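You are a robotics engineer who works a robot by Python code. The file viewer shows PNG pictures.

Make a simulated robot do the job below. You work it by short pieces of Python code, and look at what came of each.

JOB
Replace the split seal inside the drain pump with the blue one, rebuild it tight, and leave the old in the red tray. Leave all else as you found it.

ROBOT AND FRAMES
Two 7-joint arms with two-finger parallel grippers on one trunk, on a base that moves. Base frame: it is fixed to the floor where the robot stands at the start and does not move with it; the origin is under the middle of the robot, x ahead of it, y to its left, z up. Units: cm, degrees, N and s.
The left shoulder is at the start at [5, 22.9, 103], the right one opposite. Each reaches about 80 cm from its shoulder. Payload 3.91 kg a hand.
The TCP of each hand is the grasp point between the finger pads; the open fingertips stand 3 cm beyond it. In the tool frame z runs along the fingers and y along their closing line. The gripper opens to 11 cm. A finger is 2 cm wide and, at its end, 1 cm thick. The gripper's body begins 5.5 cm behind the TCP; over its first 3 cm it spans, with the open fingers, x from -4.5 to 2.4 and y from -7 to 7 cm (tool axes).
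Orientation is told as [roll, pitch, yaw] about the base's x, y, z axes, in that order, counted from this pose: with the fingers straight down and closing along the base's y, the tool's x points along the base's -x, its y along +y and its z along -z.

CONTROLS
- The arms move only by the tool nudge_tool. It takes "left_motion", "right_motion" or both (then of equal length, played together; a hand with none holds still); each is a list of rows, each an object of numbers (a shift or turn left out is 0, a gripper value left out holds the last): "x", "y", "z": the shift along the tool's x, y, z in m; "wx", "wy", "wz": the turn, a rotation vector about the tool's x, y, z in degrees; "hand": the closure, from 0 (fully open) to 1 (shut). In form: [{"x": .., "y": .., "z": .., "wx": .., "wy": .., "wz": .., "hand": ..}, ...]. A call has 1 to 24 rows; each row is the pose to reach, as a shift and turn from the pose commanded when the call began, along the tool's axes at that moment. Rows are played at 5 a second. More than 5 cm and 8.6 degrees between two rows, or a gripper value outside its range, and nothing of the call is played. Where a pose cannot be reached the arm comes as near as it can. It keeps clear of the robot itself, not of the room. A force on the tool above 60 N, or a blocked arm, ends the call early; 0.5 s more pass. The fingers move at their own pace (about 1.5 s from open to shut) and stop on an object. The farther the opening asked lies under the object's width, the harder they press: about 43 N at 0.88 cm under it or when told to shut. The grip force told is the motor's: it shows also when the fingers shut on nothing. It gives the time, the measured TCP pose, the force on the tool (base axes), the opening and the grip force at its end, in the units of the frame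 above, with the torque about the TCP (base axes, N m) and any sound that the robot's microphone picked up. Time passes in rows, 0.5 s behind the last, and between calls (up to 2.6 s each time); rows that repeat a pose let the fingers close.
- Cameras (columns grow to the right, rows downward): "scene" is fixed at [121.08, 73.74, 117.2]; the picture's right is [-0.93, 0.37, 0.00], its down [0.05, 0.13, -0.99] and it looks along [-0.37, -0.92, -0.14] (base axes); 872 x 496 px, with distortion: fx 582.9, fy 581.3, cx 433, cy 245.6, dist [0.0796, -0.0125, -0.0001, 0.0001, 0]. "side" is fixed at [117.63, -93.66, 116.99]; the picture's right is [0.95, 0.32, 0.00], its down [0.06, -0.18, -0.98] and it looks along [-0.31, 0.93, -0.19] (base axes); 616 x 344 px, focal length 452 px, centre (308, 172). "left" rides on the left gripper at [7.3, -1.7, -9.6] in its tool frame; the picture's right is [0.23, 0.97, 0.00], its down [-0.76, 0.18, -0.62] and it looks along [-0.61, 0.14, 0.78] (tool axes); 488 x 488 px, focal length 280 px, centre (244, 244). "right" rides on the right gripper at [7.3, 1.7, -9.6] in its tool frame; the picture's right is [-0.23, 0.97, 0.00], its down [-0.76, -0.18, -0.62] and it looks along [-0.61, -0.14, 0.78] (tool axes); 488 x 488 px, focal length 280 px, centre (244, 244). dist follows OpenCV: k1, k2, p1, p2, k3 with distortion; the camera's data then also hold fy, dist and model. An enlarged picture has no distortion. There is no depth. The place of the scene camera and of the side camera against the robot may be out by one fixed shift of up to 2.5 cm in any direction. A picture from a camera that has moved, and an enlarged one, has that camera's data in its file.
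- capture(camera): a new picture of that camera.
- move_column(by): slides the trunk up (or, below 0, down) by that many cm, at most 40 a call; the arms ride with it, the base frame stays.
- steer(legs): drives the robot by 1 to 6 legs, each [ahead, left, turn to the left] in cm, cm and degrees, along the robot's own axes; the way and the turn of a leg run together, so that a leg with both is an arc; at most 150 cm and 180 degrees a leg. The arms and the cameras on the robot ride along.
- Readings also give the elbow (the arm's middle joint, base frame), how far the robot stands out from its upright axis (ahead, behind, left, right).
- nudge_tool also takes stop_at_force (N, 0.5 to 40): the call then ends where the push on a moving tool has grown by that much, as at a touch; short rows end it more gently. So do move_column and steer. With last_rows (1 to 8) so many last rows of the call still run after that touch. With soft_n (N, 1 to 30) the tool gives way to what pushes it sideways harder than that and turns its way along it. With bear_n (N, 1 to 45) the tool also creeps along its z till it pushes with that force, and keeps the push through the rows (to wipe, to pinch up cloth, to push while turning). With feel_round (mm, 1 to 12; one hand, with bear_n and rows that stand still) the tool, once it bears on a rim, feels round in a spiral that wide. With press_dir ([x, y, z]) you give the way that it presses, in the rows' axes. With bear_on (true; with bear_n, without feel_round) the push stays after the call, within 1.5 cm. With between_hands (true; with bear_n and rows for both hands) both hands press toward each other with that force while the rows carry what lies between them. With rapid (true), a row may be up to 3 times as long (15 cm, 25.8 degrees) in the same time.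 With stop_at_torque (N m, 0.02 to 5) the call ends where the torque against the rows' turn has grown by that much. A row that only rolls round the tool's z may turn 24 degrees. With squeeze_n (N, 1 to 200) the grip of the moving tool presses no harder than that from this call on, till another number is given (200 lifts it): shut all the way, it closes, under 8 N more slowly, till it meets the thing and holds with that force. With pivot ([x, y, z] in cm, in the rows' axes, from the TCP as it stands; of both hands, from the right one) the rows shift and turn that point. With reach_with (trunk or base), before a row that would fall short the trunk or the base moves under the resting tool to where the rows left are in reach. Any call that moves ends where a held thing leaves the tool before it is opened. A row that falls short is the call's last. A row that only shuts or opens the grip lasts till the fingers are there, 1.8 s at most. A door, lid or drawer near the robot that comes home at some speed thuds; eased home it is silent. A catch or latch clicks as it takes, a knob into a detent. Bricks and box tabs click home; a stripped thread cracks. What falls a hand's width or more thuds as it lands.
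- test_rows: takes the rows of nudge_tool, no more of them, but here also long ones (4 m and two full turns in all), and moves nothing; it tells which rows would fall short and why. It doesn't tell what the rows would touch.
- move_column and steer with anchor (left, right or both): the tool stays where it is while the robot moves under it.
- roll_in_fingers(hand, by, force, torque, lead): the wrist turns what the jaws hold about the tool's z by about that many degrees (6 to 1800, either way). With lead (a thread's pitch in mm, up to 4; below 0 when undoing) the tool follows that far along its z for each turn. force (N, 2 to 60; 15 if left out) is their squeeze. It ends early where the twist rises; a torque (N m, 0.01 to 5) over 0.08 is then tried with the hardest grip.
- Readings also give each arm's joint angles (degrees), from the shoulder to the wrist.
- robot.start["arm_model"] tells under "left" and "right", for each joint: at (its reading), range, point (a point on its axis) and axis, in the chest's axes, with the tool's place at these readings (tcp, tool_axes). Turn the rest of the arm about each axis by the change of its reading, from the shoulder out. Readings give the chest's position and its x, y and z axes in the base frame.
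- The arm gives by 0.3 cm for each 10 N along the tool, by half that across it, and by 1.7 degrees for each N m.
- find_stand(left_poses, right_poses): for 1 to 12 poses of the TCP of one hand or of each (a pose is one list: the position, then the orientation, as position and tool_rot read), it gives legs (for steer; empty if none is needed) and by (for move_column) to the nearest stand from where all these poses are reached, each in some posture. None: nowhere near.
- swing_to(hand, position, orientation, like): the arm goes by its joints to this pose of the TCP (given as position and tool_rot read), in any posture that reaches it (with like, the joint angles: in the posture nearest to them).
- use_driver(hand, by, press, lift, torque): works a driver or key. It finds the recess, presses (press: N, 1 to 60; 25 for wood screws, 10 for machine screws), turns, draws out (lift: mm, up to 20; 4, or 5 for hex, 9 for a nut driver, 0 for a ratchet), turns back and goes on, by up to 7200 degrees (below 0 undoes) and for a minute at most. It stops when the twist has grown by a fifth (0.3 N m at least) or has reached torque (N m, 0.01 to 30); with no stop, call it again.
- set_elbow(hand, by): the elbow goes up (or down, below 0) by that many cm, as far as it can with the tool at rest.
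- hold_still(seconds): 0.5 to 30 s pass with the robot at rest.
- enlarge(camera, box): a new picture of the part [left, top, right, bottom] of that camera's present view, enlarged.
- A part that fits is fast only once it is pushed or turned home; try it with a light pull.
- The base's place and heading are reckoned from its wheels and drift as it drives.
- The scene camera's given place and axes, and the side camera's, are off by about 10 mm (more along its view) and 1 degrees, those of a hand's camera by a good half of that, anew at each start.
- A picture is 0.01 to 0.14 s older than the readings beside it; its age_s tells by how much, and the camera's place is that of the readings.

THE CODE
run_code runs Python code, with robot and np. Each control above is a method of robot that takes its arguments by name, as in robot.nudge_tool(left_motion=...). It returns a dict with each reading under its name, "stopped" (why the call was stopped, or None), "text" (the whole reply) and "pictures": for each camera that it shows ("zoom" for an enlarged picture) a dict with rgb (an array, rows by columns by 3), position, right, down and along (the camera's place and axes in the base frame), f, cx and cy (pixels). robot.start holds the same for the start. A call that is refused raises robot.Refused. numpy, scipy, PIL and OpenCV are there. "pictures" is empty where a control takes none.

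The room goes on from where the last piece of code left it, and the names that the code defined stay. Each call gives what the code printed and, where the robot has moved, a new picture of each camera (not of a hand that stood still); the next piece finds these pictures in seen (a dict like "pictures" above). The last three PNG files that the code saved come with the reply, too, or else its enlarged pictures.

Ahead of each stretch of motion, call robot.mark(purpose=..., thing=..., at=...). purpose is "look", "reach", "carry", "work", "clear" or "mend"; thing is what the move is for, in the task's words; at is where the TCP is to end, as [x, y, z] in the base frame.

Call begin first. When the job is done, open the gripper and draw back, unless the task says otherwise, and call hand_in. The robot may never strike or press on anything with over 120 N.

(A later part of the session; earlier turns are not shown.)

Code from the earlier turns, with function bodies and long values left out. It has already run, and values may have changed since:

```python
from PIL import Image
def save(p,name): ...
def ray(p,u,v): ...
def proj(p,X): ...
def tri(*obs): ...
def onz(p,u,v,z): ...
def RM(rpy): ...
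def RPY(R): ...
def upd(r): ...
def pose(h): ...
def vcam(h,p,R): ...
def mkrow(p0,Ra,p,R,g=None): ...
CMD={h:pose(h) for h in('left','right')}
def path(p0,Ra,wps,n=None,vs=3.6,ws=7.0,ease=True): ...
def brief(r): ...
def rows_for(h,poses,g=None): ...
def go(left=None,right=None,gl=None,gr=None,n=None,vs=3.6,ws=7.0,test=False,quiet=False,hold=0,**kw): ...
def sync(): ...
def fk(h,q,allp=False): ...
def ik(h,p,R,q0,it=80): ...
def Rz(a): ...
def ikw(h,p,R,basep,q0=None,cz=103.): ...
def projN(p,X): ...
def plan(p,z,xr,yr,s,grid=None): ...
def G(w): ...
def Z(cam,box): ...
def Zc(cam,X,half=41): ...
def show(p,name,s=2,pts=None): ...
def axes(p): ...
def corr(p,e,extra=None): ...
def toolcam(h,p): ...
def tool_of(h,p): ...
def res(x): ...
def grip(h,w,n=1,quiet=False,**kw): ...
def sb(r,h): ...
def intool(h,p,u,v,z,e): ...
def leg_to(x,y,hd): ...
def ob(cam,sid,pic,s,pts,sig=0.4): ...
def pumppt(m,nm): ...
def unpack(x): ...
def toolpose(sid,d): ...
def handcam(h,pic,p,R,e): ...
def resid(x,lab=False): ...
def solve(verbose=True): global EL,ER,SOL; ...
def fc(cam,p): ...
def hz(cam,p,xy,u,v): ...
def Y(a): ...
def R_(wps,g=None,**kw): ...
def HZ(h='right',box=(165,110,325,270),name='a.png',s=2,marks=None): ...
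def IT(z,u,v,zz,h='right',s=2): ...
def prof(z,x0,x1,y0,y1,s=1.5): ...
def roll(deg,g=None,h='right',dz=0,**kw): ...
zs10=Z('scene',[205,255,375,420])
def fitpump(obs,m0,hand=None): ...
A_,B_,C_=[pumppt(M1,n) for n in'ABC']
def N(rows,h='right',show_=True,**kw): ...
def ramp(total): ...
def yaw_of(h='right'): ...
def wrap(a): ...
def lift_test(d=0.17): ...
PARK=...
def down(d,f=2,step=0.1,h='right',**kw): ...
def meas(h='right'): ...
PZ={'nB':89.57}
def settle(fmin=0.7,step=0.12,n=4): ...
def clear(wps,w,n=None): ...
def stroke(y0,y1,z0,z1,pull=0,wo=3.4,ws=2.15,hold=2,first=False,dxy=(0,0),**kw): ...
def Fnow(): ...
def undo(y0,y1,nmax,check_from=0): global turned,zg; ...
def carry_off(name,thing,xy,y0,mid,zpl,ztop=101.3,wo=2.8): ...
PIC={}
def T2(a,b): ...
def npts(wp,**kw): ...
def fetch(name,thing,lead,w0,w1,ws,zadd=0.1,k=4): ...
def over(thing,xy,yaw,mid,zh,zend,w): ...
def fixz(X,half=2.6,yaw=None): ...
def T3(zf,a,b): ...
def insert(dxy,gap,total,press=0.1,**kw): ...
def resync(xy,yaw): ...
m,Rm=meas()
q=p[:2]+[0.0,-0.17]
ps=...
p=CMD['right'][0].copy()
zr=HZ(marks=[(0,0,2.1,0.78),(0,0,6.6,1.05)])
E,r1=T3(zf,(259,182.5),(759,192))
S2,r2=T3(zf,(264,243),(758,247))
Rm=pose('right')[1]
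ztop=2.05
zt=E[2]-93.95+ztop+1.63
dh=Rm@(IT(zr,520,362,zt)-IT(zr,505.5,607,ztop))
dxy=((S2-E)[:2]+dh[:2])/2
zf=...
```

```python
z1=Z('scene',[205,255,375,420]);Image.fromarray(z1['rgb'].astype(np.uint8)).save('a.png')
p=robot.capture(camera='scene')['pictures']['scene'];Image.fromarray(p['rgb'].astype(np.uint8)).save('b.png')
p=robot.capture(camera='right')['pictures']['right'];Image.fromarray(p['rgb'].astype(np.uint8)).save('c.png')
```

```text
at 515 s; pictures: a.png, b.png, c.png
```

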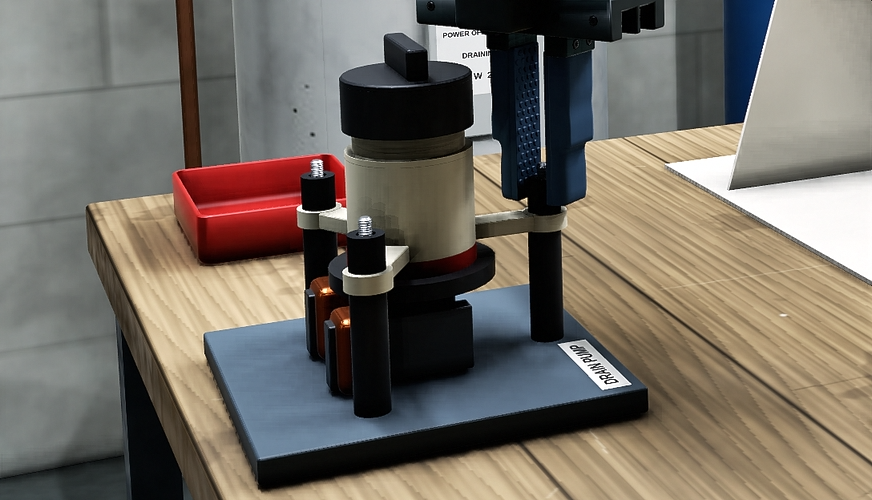

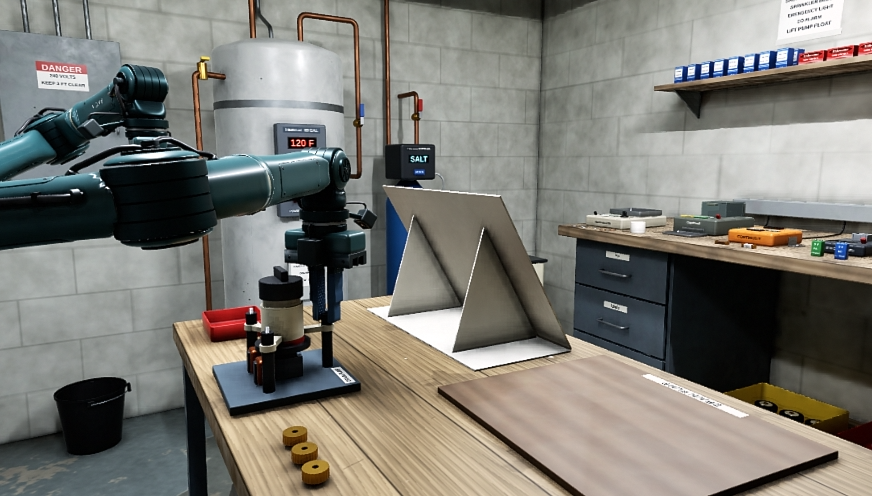

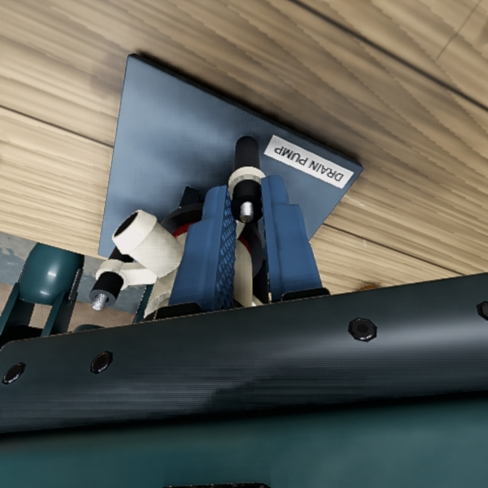

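```python
Image.fromarray(zs10['rgb'].astype(np.uint8)).save('a.png')
z2=Z('scene',[250,310,330,356]);Image.fromarray(z2['rgb'].astype(np.uint8)).save('b.png')
print(list(PIC.keys()))
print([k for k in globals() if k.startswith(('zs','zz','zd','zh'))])
```

```text
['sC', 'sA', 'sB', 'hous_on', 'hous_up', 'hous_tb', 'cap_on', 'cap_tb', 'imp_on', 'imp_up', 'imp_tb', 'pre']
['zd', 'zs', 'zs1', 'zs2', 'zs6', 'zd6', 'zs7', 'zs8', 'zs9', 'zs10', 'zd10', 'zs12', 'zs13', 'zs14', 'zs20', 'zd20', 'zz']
at 515 s; pictures: a.png, b.png
```

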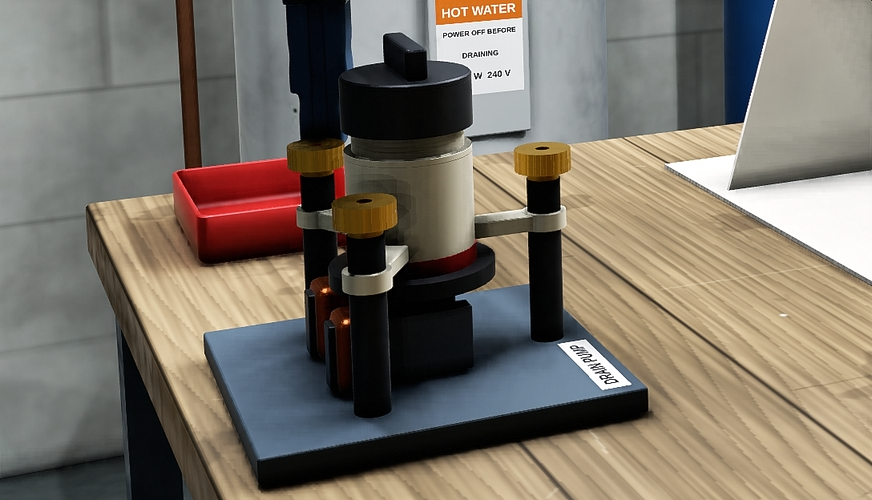

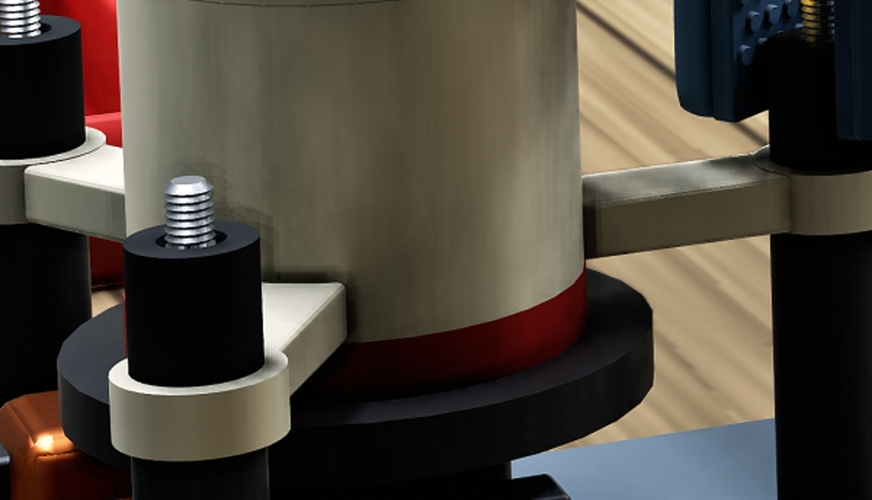

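```python
robot.mark(purpose='clear',thing='spacer',at=[105.75,-9.6,100.5])
N([dict(hand=float(G(2.8)))])
PZ['nB']=89.4;PZ['nC']=89.38
x,y=PARK['nB']
robot.mark(purpose='reach',thing='thumb nut',at=[x,y,89.45])
wp=[(105.75,-9.62,100.6,45),(106.2,-3,101.2,62),(110.5,5.5,99,84),(x,y,93.0,90),(x,y,91.6,90)]
print(clear(wp,3.9))
n=npts(wp,vs=3.0)
r=R_(wp,g=[2.8]*4+[3.9]*(n-4),n=n)
z=HZ(marks=[(x,y,87.5,1.32)])
```

```text
t 515.2 p [105.85, -9.65, 97.17] rot [0.3, 0.1, 39.8] F [0.85, -0.67, 0.47] M [-0.02, 0.03, -0.01] w 2.82 fg 0.0 
0.08
t 518.3 right | position: [114.63, 9.44, 91.5] tool_rot: [0.1, 0.0, 89.8] contact_force: [-0.2, 0.1, 0.6] moment: [-0.02, 0.0, 0.01] gripper_width: 3.91 finger_force: 0.1 | stopped: None |
at 518 s; pictures: scene, right, side, a.png
```

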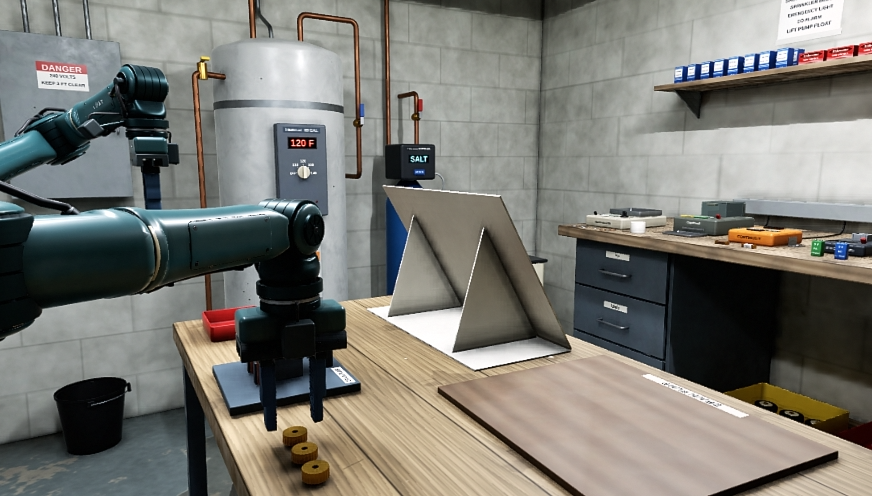

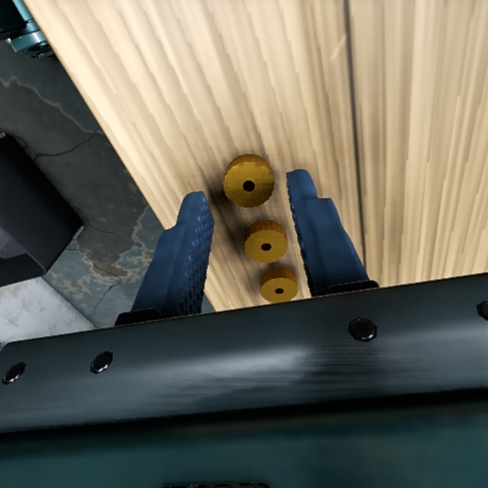

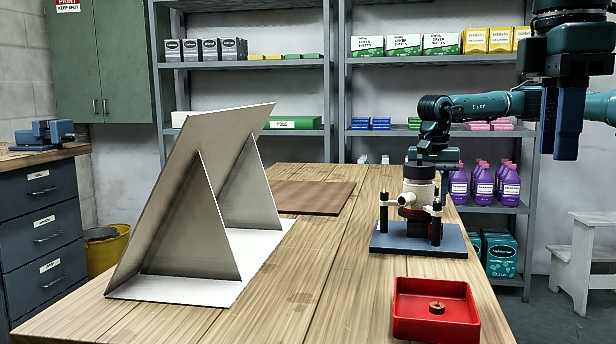

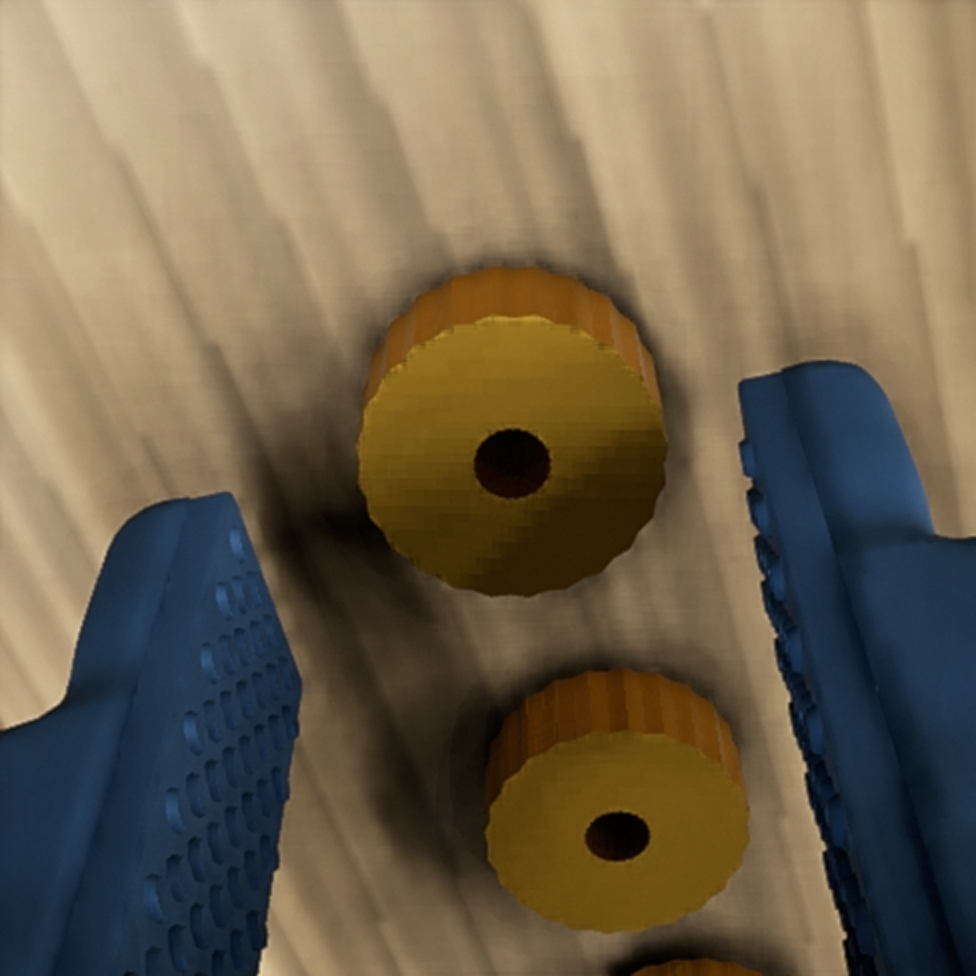

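```python
for tz in(3.9,4.05,4.2):
    a=IT(z,512,463,tz);l=IT(z,359,470,tz);rr=IT(z,667,455,tz);print(tz,a,np.linalg.norm(np.array(l)-rr),IT(z,617,836,tz))
print(CMD['right'][0],meas()[0])
```

```text
3.9 [0.23 0.11 3.9 ] 2.619196399237982 [-4.03  0.22  3.9 ]
4.05 [0.15 0.09 4.05] 2.6490555021036513 [-4.16  0.2   4.05]
4.2 [0.07 0.08 4.2 ] 2.6789146049693207 [-4.28  0.19  4.2 ]
[114.5   9.5  91.6] [114.61   9.5   91.52]
at 518 s; pictures: none, as the robot has not moved
```

```python
print(IT(z,507,615,1.9))
r=R_([(114.45,9.40,89.42,90)],g=3.9,n=4)
r=N([dict(hand=float(G(2.15)))])
z=HZ(marks=[(0,0,1.9,1.32)])
```

```text
[-0.01 -0.01  1.9 ]
t 519.6 right | position: [114.6, 9.53, 89.43] tool_rot: [0.1, 0.1, 89.8] contact_force: [0.3, -0.6, 0.7] moment: [0.02, -0.01, 0.0] gripper_width: 3.91 finger_force: 0.0 | stopped: None | 
t 520.1 p [114.6, 9.52, 89.41] rot [0.1, 0.1, 89.8] F [0.09, -0.09, -0.05] M [0.05, -0.03, 0.02] w 2.58 fg 20.8
at 520 s; pictures: scene, right, side, a.png
```

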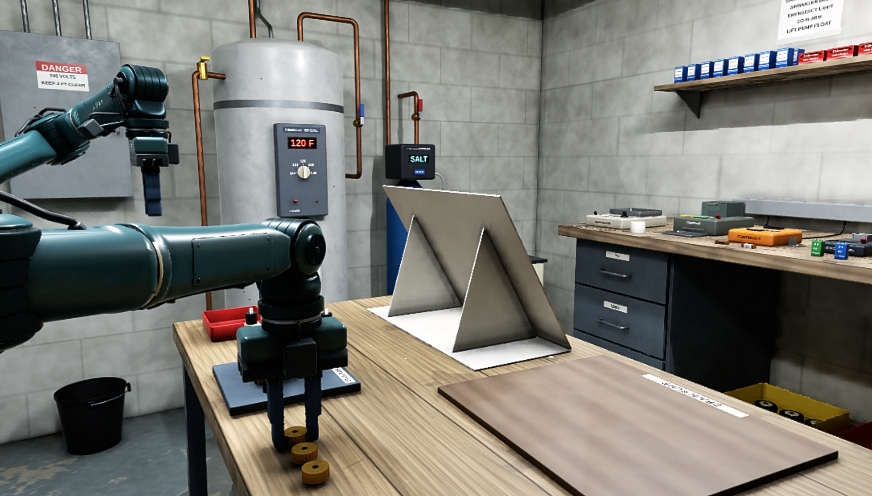

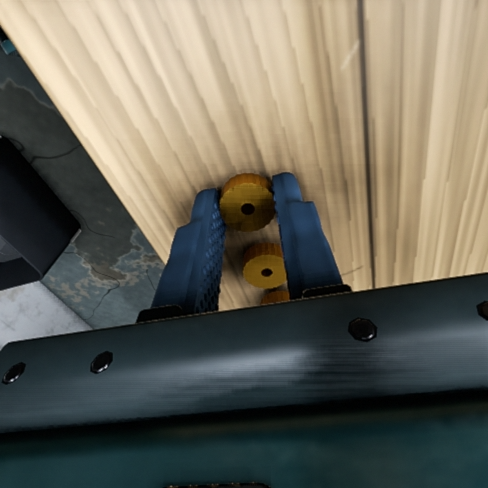

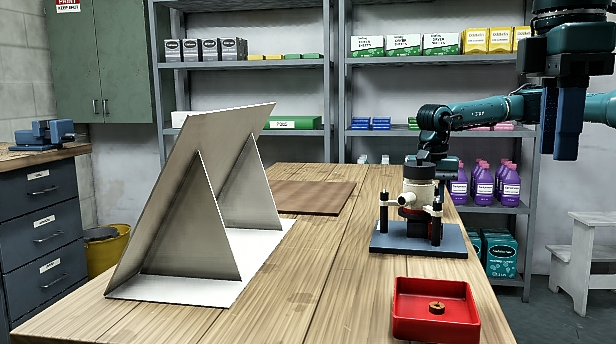

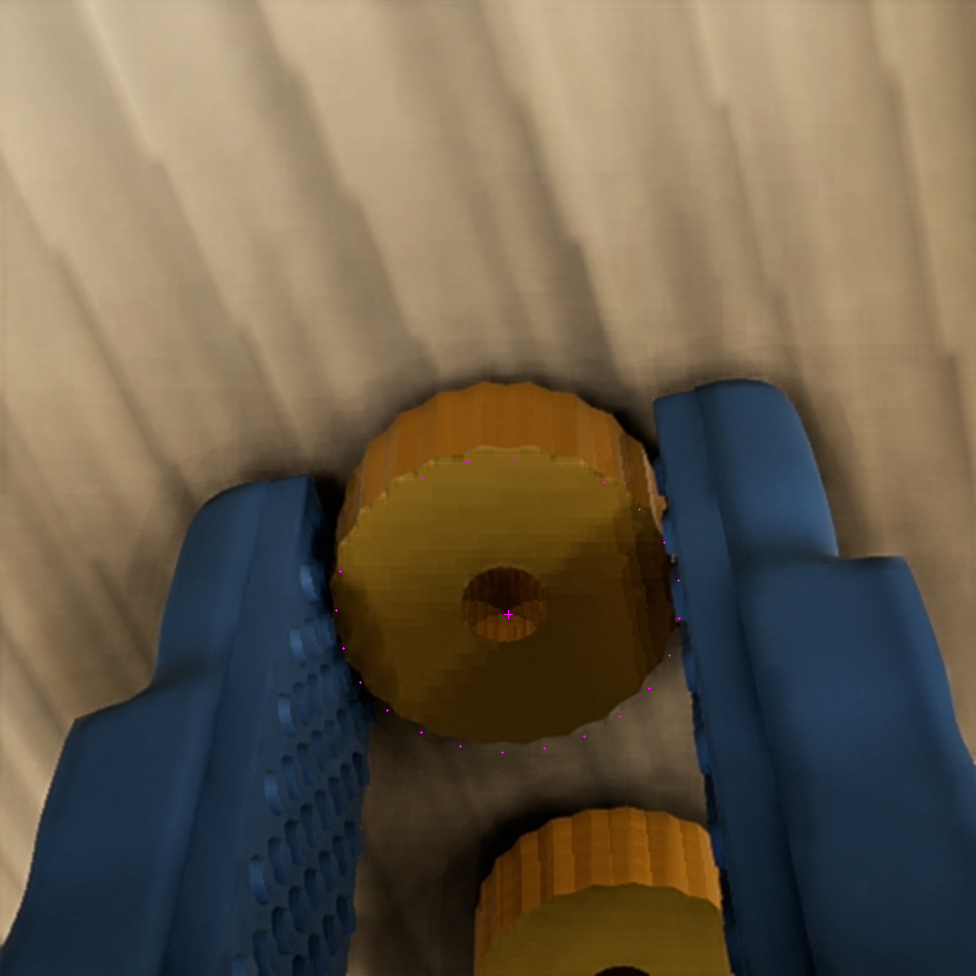

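```python
Bx=(115.58,-14.86)
r=over('thumb nut',Bx,178,[(113.5,1,104.5,105),(116.3,-9,107,145)],100.35,99.3,2.65)
z=HZ(marks=[(0,0,1.9,1.32)])
zf=fixz([115.59,-14.9,96.8])
print(meas()[0])
```

```text
clear 0.46
t 524.8 right | position: [115.67, -15.06, 100.24] tool_rot: [-0.3, -0.2, 177.8] contact_force: [0.2, -0.8, -0.1] moment: [-0.01, 0.0, 0.02] gripper_width: 2.61 finger_force: 21.0 | stopped: None | 
[115.62 -15.01 100.27]
at 525 s; pictures: scene, right, side, a.png, b.png
```

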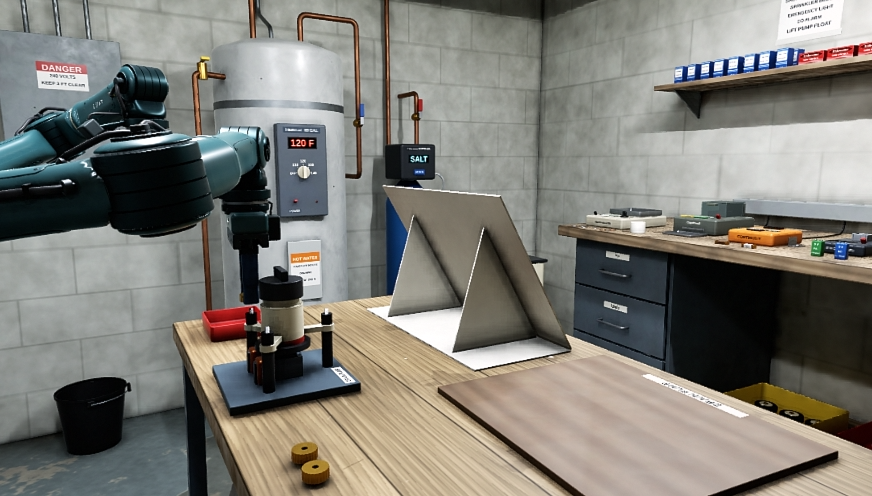

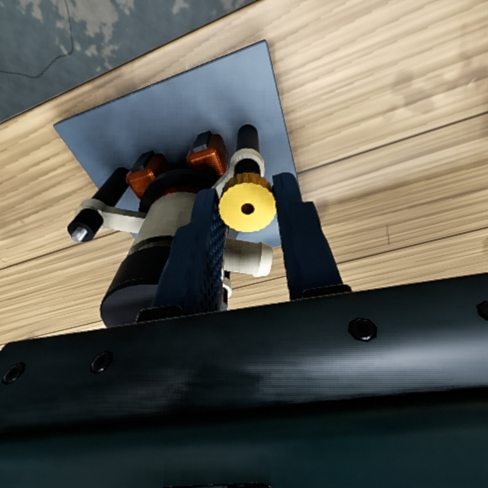

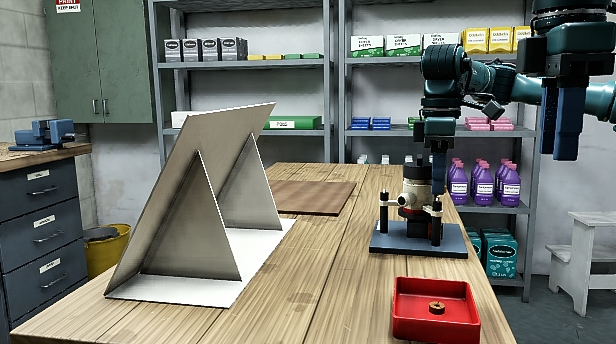

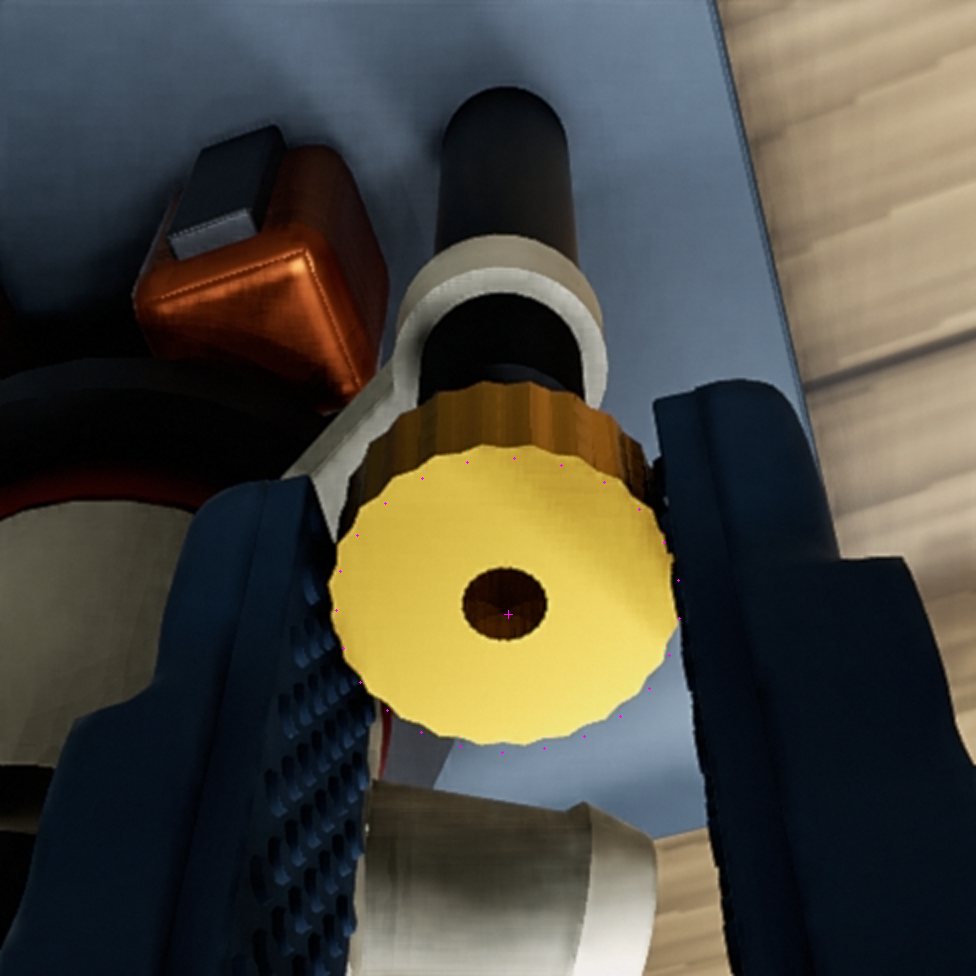

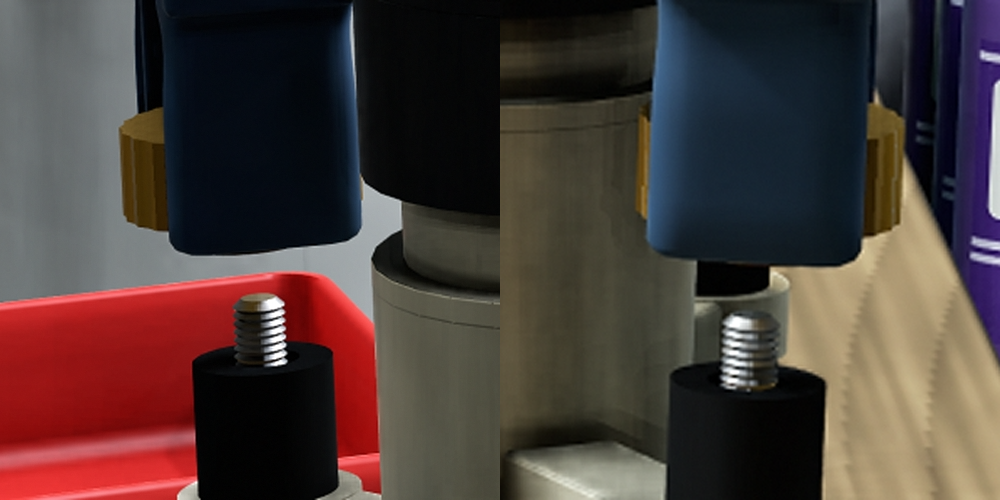

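```python
nut=T3(zf,(241.5,172),(771,172));tip=T3(zf,(259,298),(751,316));print('nut',nut,'tip',tip)
for tz in(4.65,):
    print('spacer top front edge',IT(z,503,364,tz))
print('ear top L/R',IT(z,393,372,6.3),IT(z,608,368,6.3),'front',IT(z,502,267,6.3))
print('spacer base front',IT(z,502,294,6.3),'nut',IT(z,504.5,604,1.9),IT(z,504.5,604,2.0))
```

```text
nut (array([115.72, -14.88,  97.81]), [0.01, 0.01]) tip (array([115.57, -14.95,  96.27]), [0.01, 0.01])
spacer top front edge [0.78 0.17 4.65]
ear top L/R [ 0.23 -1.04  6.3 ] [-0.22  0.99  6.3 ] front [0.99 0.22 6.3 ]
spacer base front [0.74 0.16 6.3 ] nut [ 0.09 -0.    1.9 ] [ 0.03 -0.02  2.  ]
at 525 s; pictures: none, as the robot has not moved
```

```python
r=insert((-0.13,-0.03),0.6,0.92,press=0.08)
zf=fixz([115.59,-14.9,96.8]);print(CMD['right'][0],meas()[0])
```

```text
t 526.5 p [115.64, -14.87, 99.32] rot [-0.3, -0.1, 177.7] F [1.48, 0.53, -0.74] M [0.01, -0.02, 0.01] w 2.61 fg 20.7 
[115.45 -14.89  99.35] [115.51 -14.88  99.29]
at 527 s; pictures: scene, right, side, b.png
```

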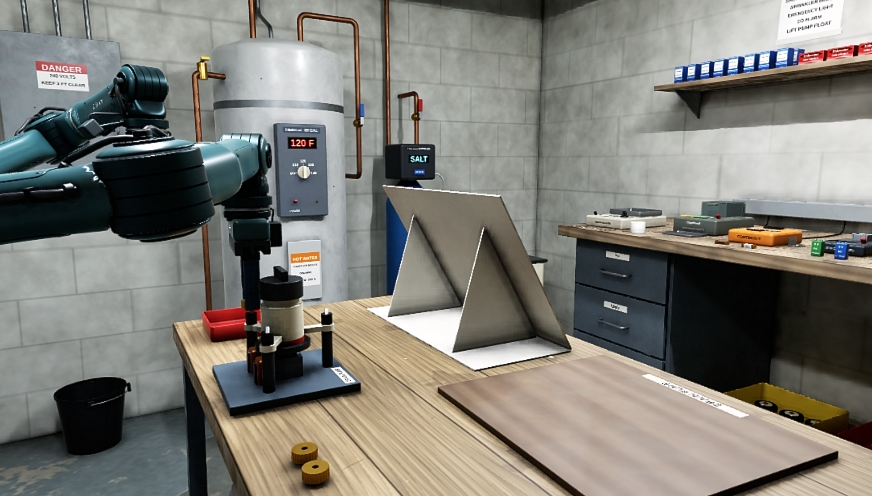

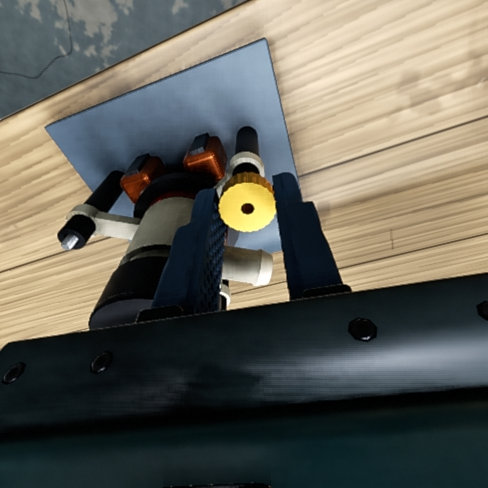

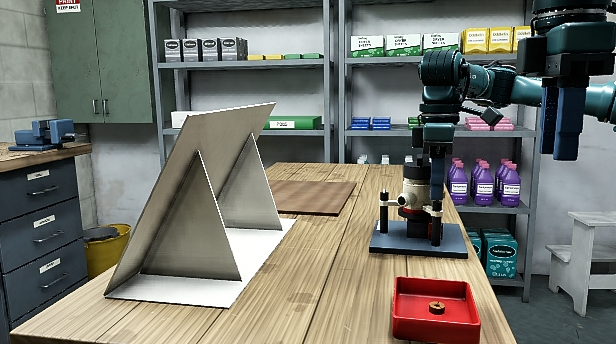

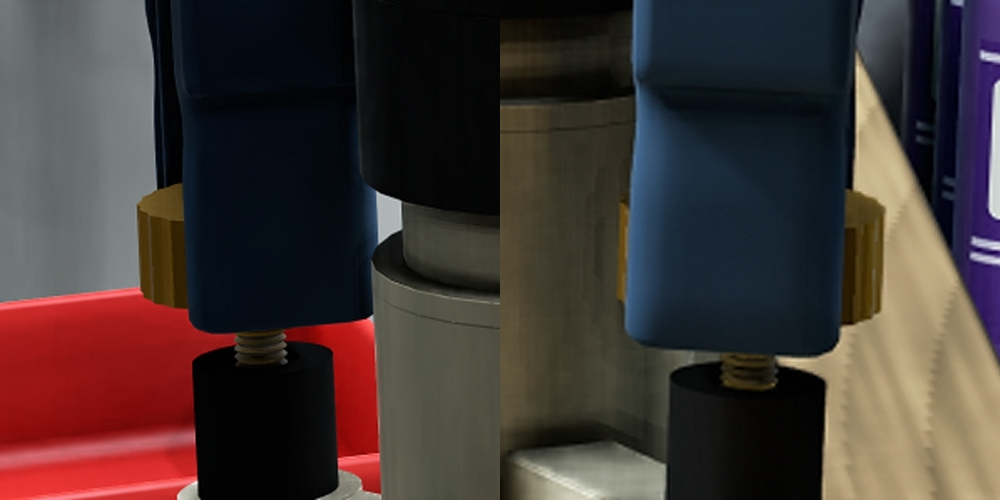

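```python
robot.mark(purpose='work',thing='thumb nut',at=[115.47,-14.88,98.9])
def start_stroke(y1,press,lead,dxy=(0,0),ws=2.15,hold=3,**kw):
    p,R=CMD['right'];y0=yaw_of();c=R.T@np.array([dxy[0],dxy[1],0])/100
    b=dict(x=float(c[0]),y=float(c[1]),hand=float(G(ws)))
    rows=[dict(b,z=press/100)]
    t=-wrap(y1-y0)
    for a in ramp(t):rows.append(dict(b,wz=float(a),z=float((press+lead*a/t)/100)))
    rows+=[rows[-1]]*hold
    return N(rows,**kw)
print(yaw_of())
r=start_stroke(65,0.12,0.04,dxy=(0.03,0.01))
zs=Z('scene',[215,265,325,328]);Image.fromarray(zs['rgb'].astype(np.uint8)).save('a.png')
zf=fixz([115.59,-14.9,96.8]);print(CMD['right'][0],meas()[0])
```

```text
178.0
t 528.6 p [115.73, -14.79, 99.13] rot [0.0, -0.4, 64.9] F [4.68, 3.96, 2.12] M [0.04, -0.12, 0.05] w 2.61 fg 20.1 
[115.48 -14.88  99.19] [115.66 -14.79  99.16]
at 529 s; pictures: scene, right, side, a.png, b.png
```

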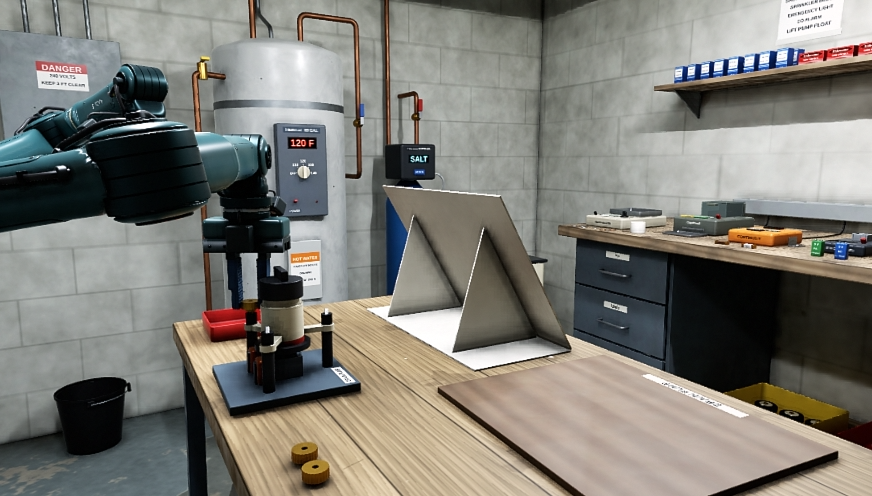

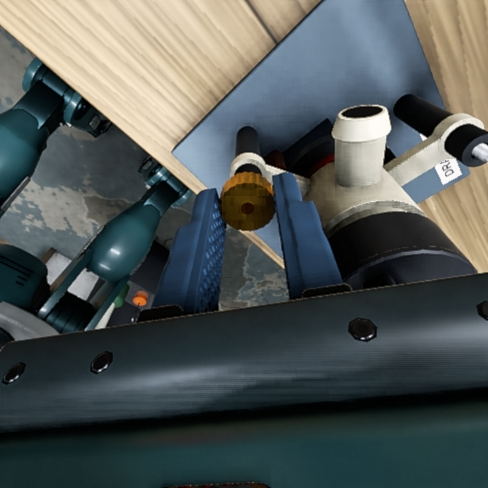

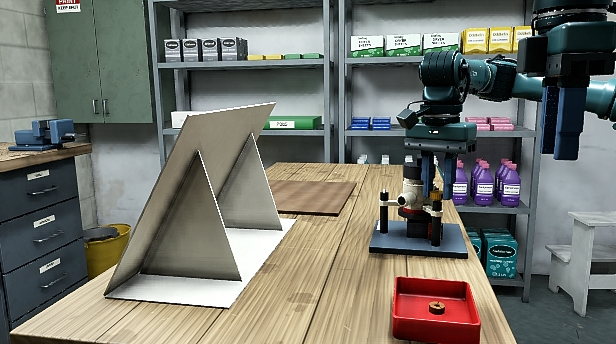

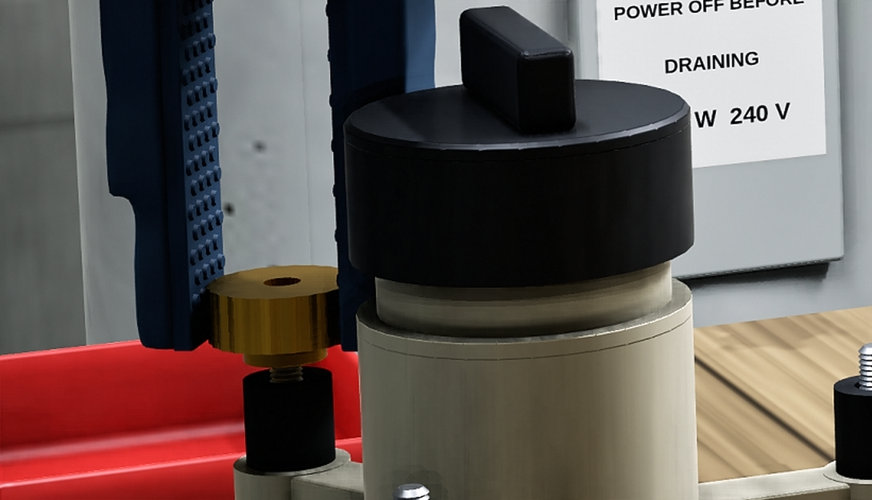

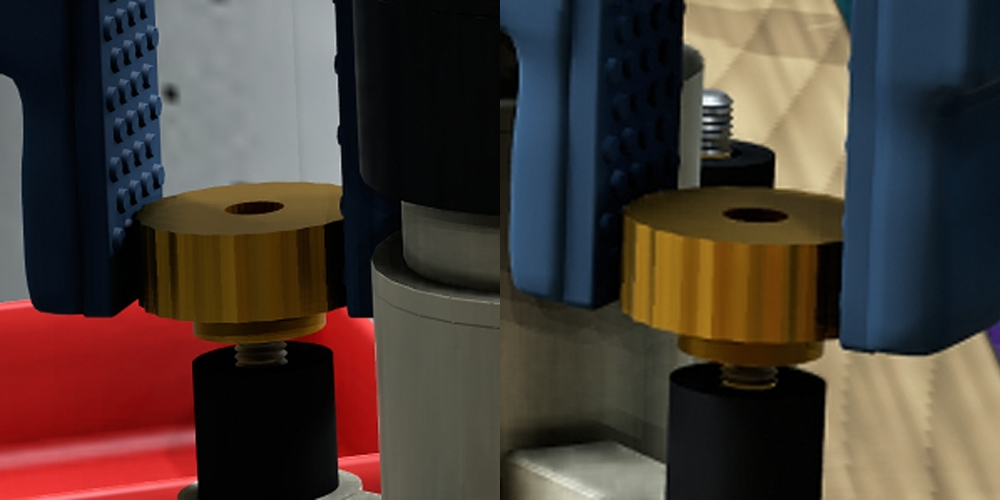

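```python
p,R=CMD['right'];c=R.T@np.array([0.12,0.08,0])/100
r=N([dict(x=float(c[0]),y=float(c[1]),z=-0.2/100)]*3)
zf=fixz([115.59,-14.9,96.8]);print(CMD['right'][0],meas()[0])
print(T3(zf,(254,207),(755,215)))
```

```text
t 529.3 p [115.73, -14.79, 99.13] rot [0.0, -0.4, 64.9] F [2.06, 2.15, -2.23] M [0.02, -0.04, 0.05] w 2.61 fg 20.3 
[115.6  -14.8   99.39] [115.66 -14.79  99.16]
(array([115.58, -14.96,  97.36]), [0.01, 0.01])
at 529 s; pictures: scene, side, b.png
```

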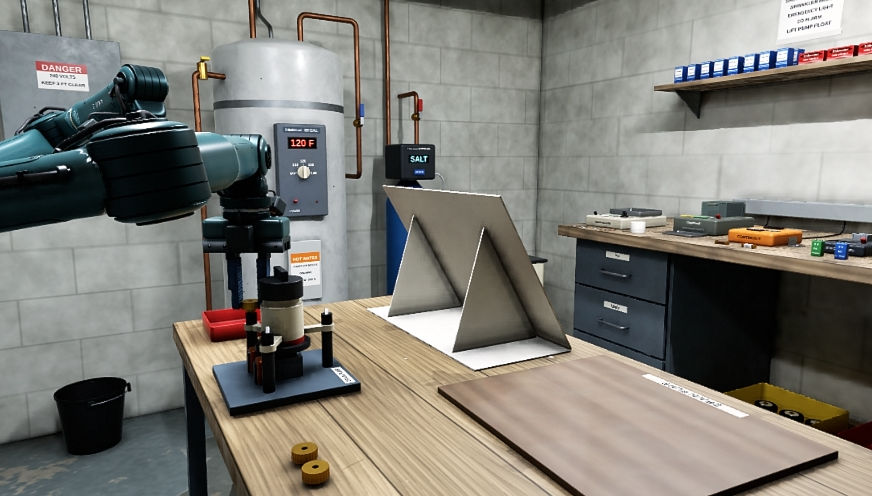

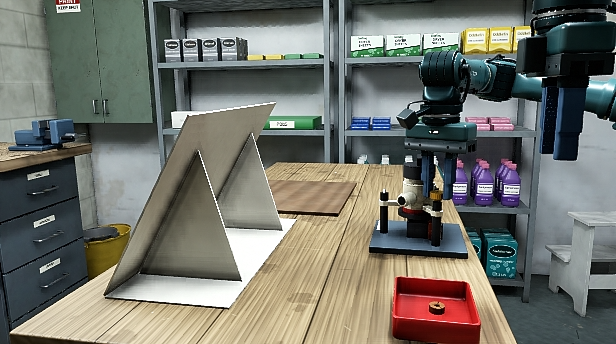

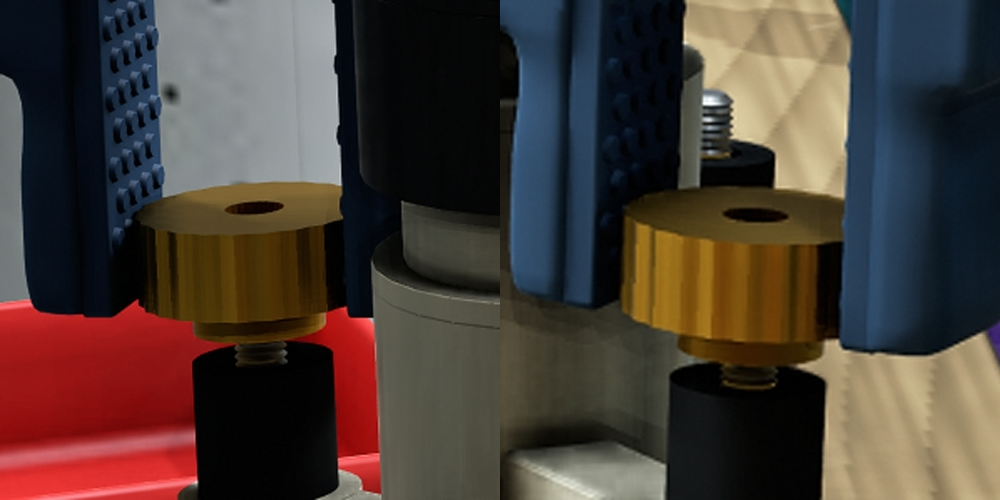

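```python
def run_down(y0,y1,z,n,dxy=(0,0)):
    lead=(y0-y1)/3600
    for i in range(n):
        r=stroke(y0,y1,z,z-lead-0.02,hold=0,dxy=dxy if i==0 else (0,0));z-=lead
        if r['stopped'] or abs(r['right_moment'][2])>0.09 or r['right_gripper_width']<2.4:print('halt');break
    return z
zB=run_down(180,65,99.27,8,dxy=(0.03,-0.03))
zf=fixz([115.59,-14.9,96.8]);print(CMD['right'][0],zB)
```

```text
t 533.6 p [115.74, -14.88, 99.1] rot [0.2, 0.0, 64.7] F [-1.2, -0.6, 2.6] M [-0.01, -0.01, 0.06] w 2.6 fg 21.3 
t 537.6 p [115.72, -14.89, 99.12] rot [-0.1, -0.3, 64.8] F [-0.9, -0.6, 2.8] M [-0.01, -0.01, 0.0] w 2.6 fg 21.6 
t 541.7 p [115.7, -14.99, 99.02] rot [0.1, 0.2, 64.8] F [-1.0, -1.8, 1.9] M [-0.06, 0.0, 0.02] w 2.59 fg 20.9 
t 545.8 p [115.69, -15.0, 98.97] rot [-0.2, 0.1, 64.6] F [-2.0, -2.0, 0.0] M [-0.03, -0.08, 0.05] w 2.57 fg 20.7 
t 550.0 p [115.68, -14.88, 98.96] rot [0.1, 0.2, 64.8] F [-0.5, 0.5, 1.1] M [0.0, 0.02, 0.02] w 2.57 fg 17.5 
t 554.0 p [115.65, -14.93, 98.97] rot [-0.1, 0.0, 65.0] F [-1.5, 0.4, 2.9] M [0.01, 0.0, 0.03] w 2.59 fg 20.7 
t 558.0 p [115.66, -14.91, 98.95] rot [0.0, 0.0, 65.0] F [-1.5, -1.2, 0.1] M [-0.06, 0.04, 0.04] w 2.62 fg 20.8 
t 562.2 p [115.68, -14.97, 98.91] rot [0.0, 0.3, 65.0] F [-0.5, -0.7, 0.4] M [0.01, -0.02, 0.0] w 2.63 fg 21.9 
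[115.63 -14.83  98.99] 99.01444444444441
at 562 s; pictures: scene, side, b.png
```

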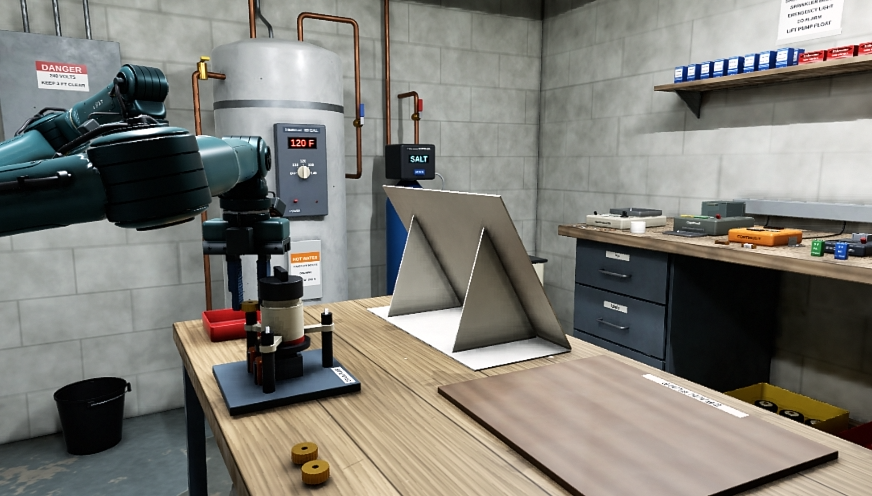

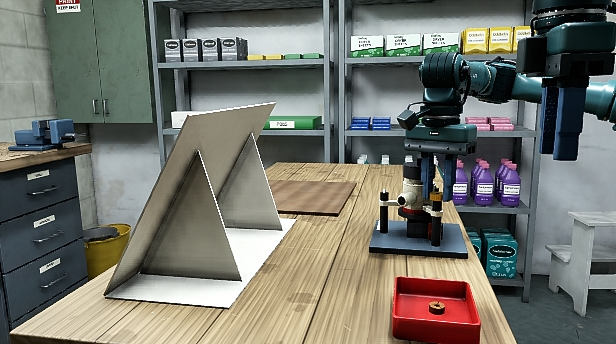

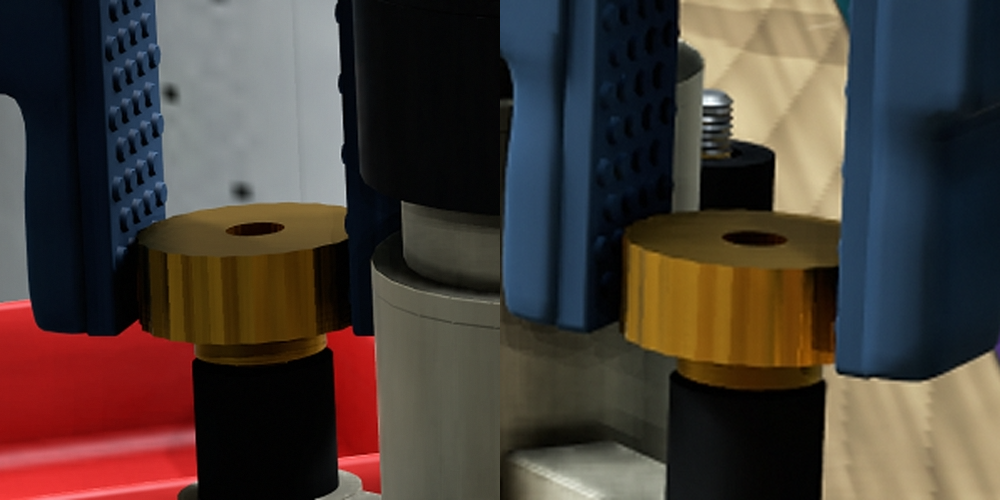

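```python
def snug(y0,y1,z,tq=0.14,step=12,wo=3.4,ws=2.15,dxy=(0,0)):
    """regrip at y0, then turn slowly till the twist rises"""
    p,R=CMD['right'];y=yaw_of();b=-wrap(y0-y);dz0=-(z-p[2])/100;sx,sy,_=R.T@np.array([dxy[0],dxy[1],0])/100
    rows=[dict(hand=float(G(wo)))]
    for a in ramp(b):rows.append(dict(wz=float(a),z=float(dz0*a/b),x=float(sx*a/b),y=float(sy*a/b),hand=float(G(wo))))
    rows.append(dict(rows[-1],hand=float(G(ws))))
    r=N(rows,show_=False)
    if r['stopped']:print(r['text']);return r
    t=y0-y1;n=int(np.ceil(t/step))
    r=N([dict(wz=float(t*(i+1)/n),z=float((t/3600+0.01)*(i+1)/n/100)) for i in range(n)],stop_at_torque=tq)
    return r
zB=run_down(180,65,zB,2,dxy=(-0.02,-0.02))
for i in range(3):
    r=snug(180,65,zB);zB-=0.032
    if r['stopped'] or abs(r['right_moment'][2])>0.1:break
zf=fixz([115.59,-14.9,96.8]);print(CMD['right'][0],yaw_of(),zB)
```

```text
t 566.3 p [115.69, -14.94, 98.91] rot [0.0, -0.1, 64.6] F [-1.3, -0.4, 3.2] M [0.06, -0.06, 0.05] w 2.63 fg 20.9 
t 570.3 p [115.67, -14.97, 98.87] rot [-0.1, 0.0, 64.7] F [-1.9, -2.3, 0.1] M [-0.08, 0.07, 0.03] w 2.57 fg 20.6 
t 575.6 p [115.79, -14.92, 98.86] rot [0.1, 0.0, 64.9] F [-0.4, 0.0, -0.2] M [-0.01, -0.01, 0.02] w 2.57 fg 17.0 
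t 580.5 p [115.59, -14.89, 98.77] rot [-0.1, -0.1, 108.4] F [-0.1, 0.5, 0.9] M [0.02, 0.02, -0.11] w 2.57 fg 20.3 stopped in row 7 (right hand): the torque grew by the amount asked; the commanded pose is now the measured one stopped in row 7 (right hand): the torque grew by the amount asked; the commanded pose is now the measured one
[115.61 -14.85  98.92] 180.0 98.88655555555552
at 580 s; pictures: scene, right, side, b.png
```

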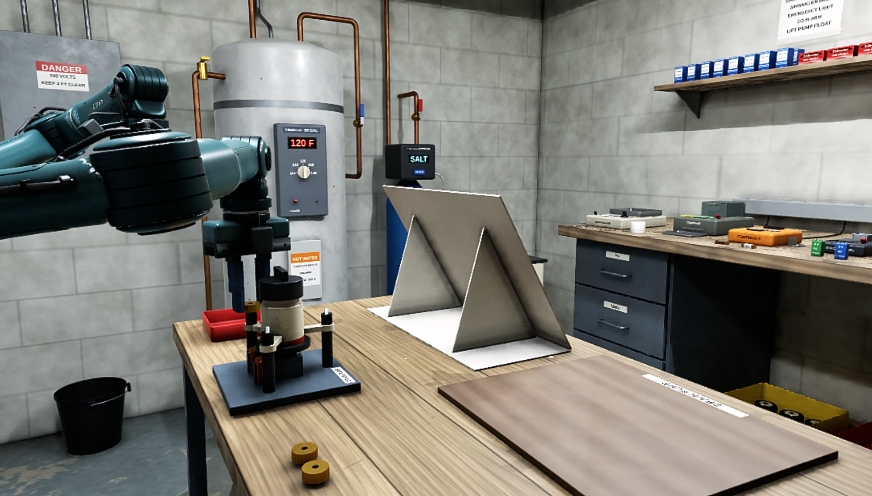

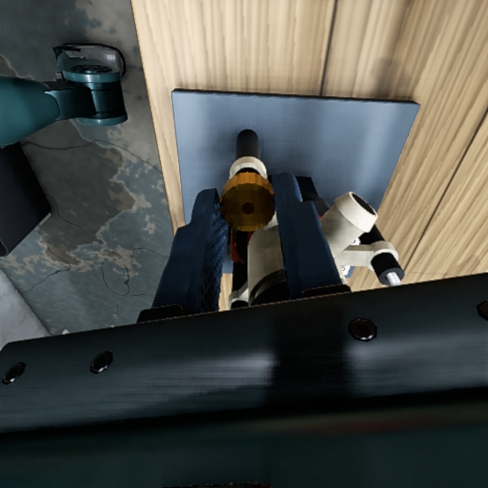

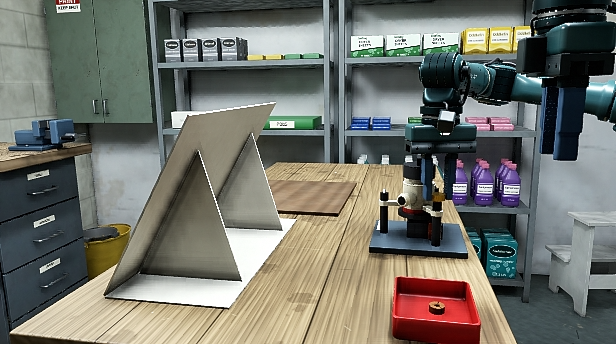

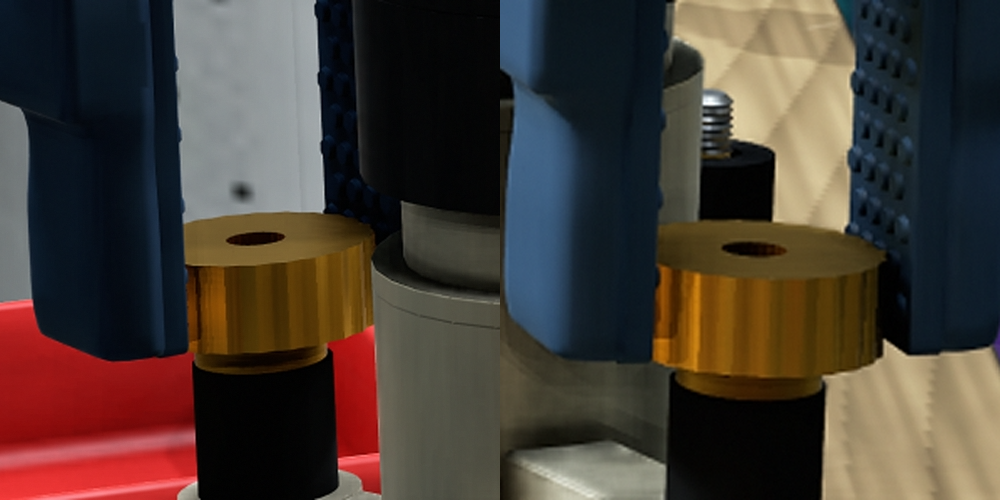

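```python
CMD['right']=(np.array([115.61,-14.85,98.88]),Y(108.4))
def nip(target=0.22,step=4,nmax=8):
    for i in range(nmax):
        r=N([dict(wz=step*0.5),dict(wz=float(step))])
        if r['stopped'] or r['right_moment'][2]>=target or 'heard' in r:break
    return r
r=nip(0.2,4,5)
```

```text
t 581.2 p [115.59, -14.88, 98.77] rot [-0.2, -0.1, 105.3] F [-0.3, -1.5, 0.1] M [0.01, -0.02, 0.2] w 2.57 fg 20.3
at 581 s; pictures: scene, right, side
```

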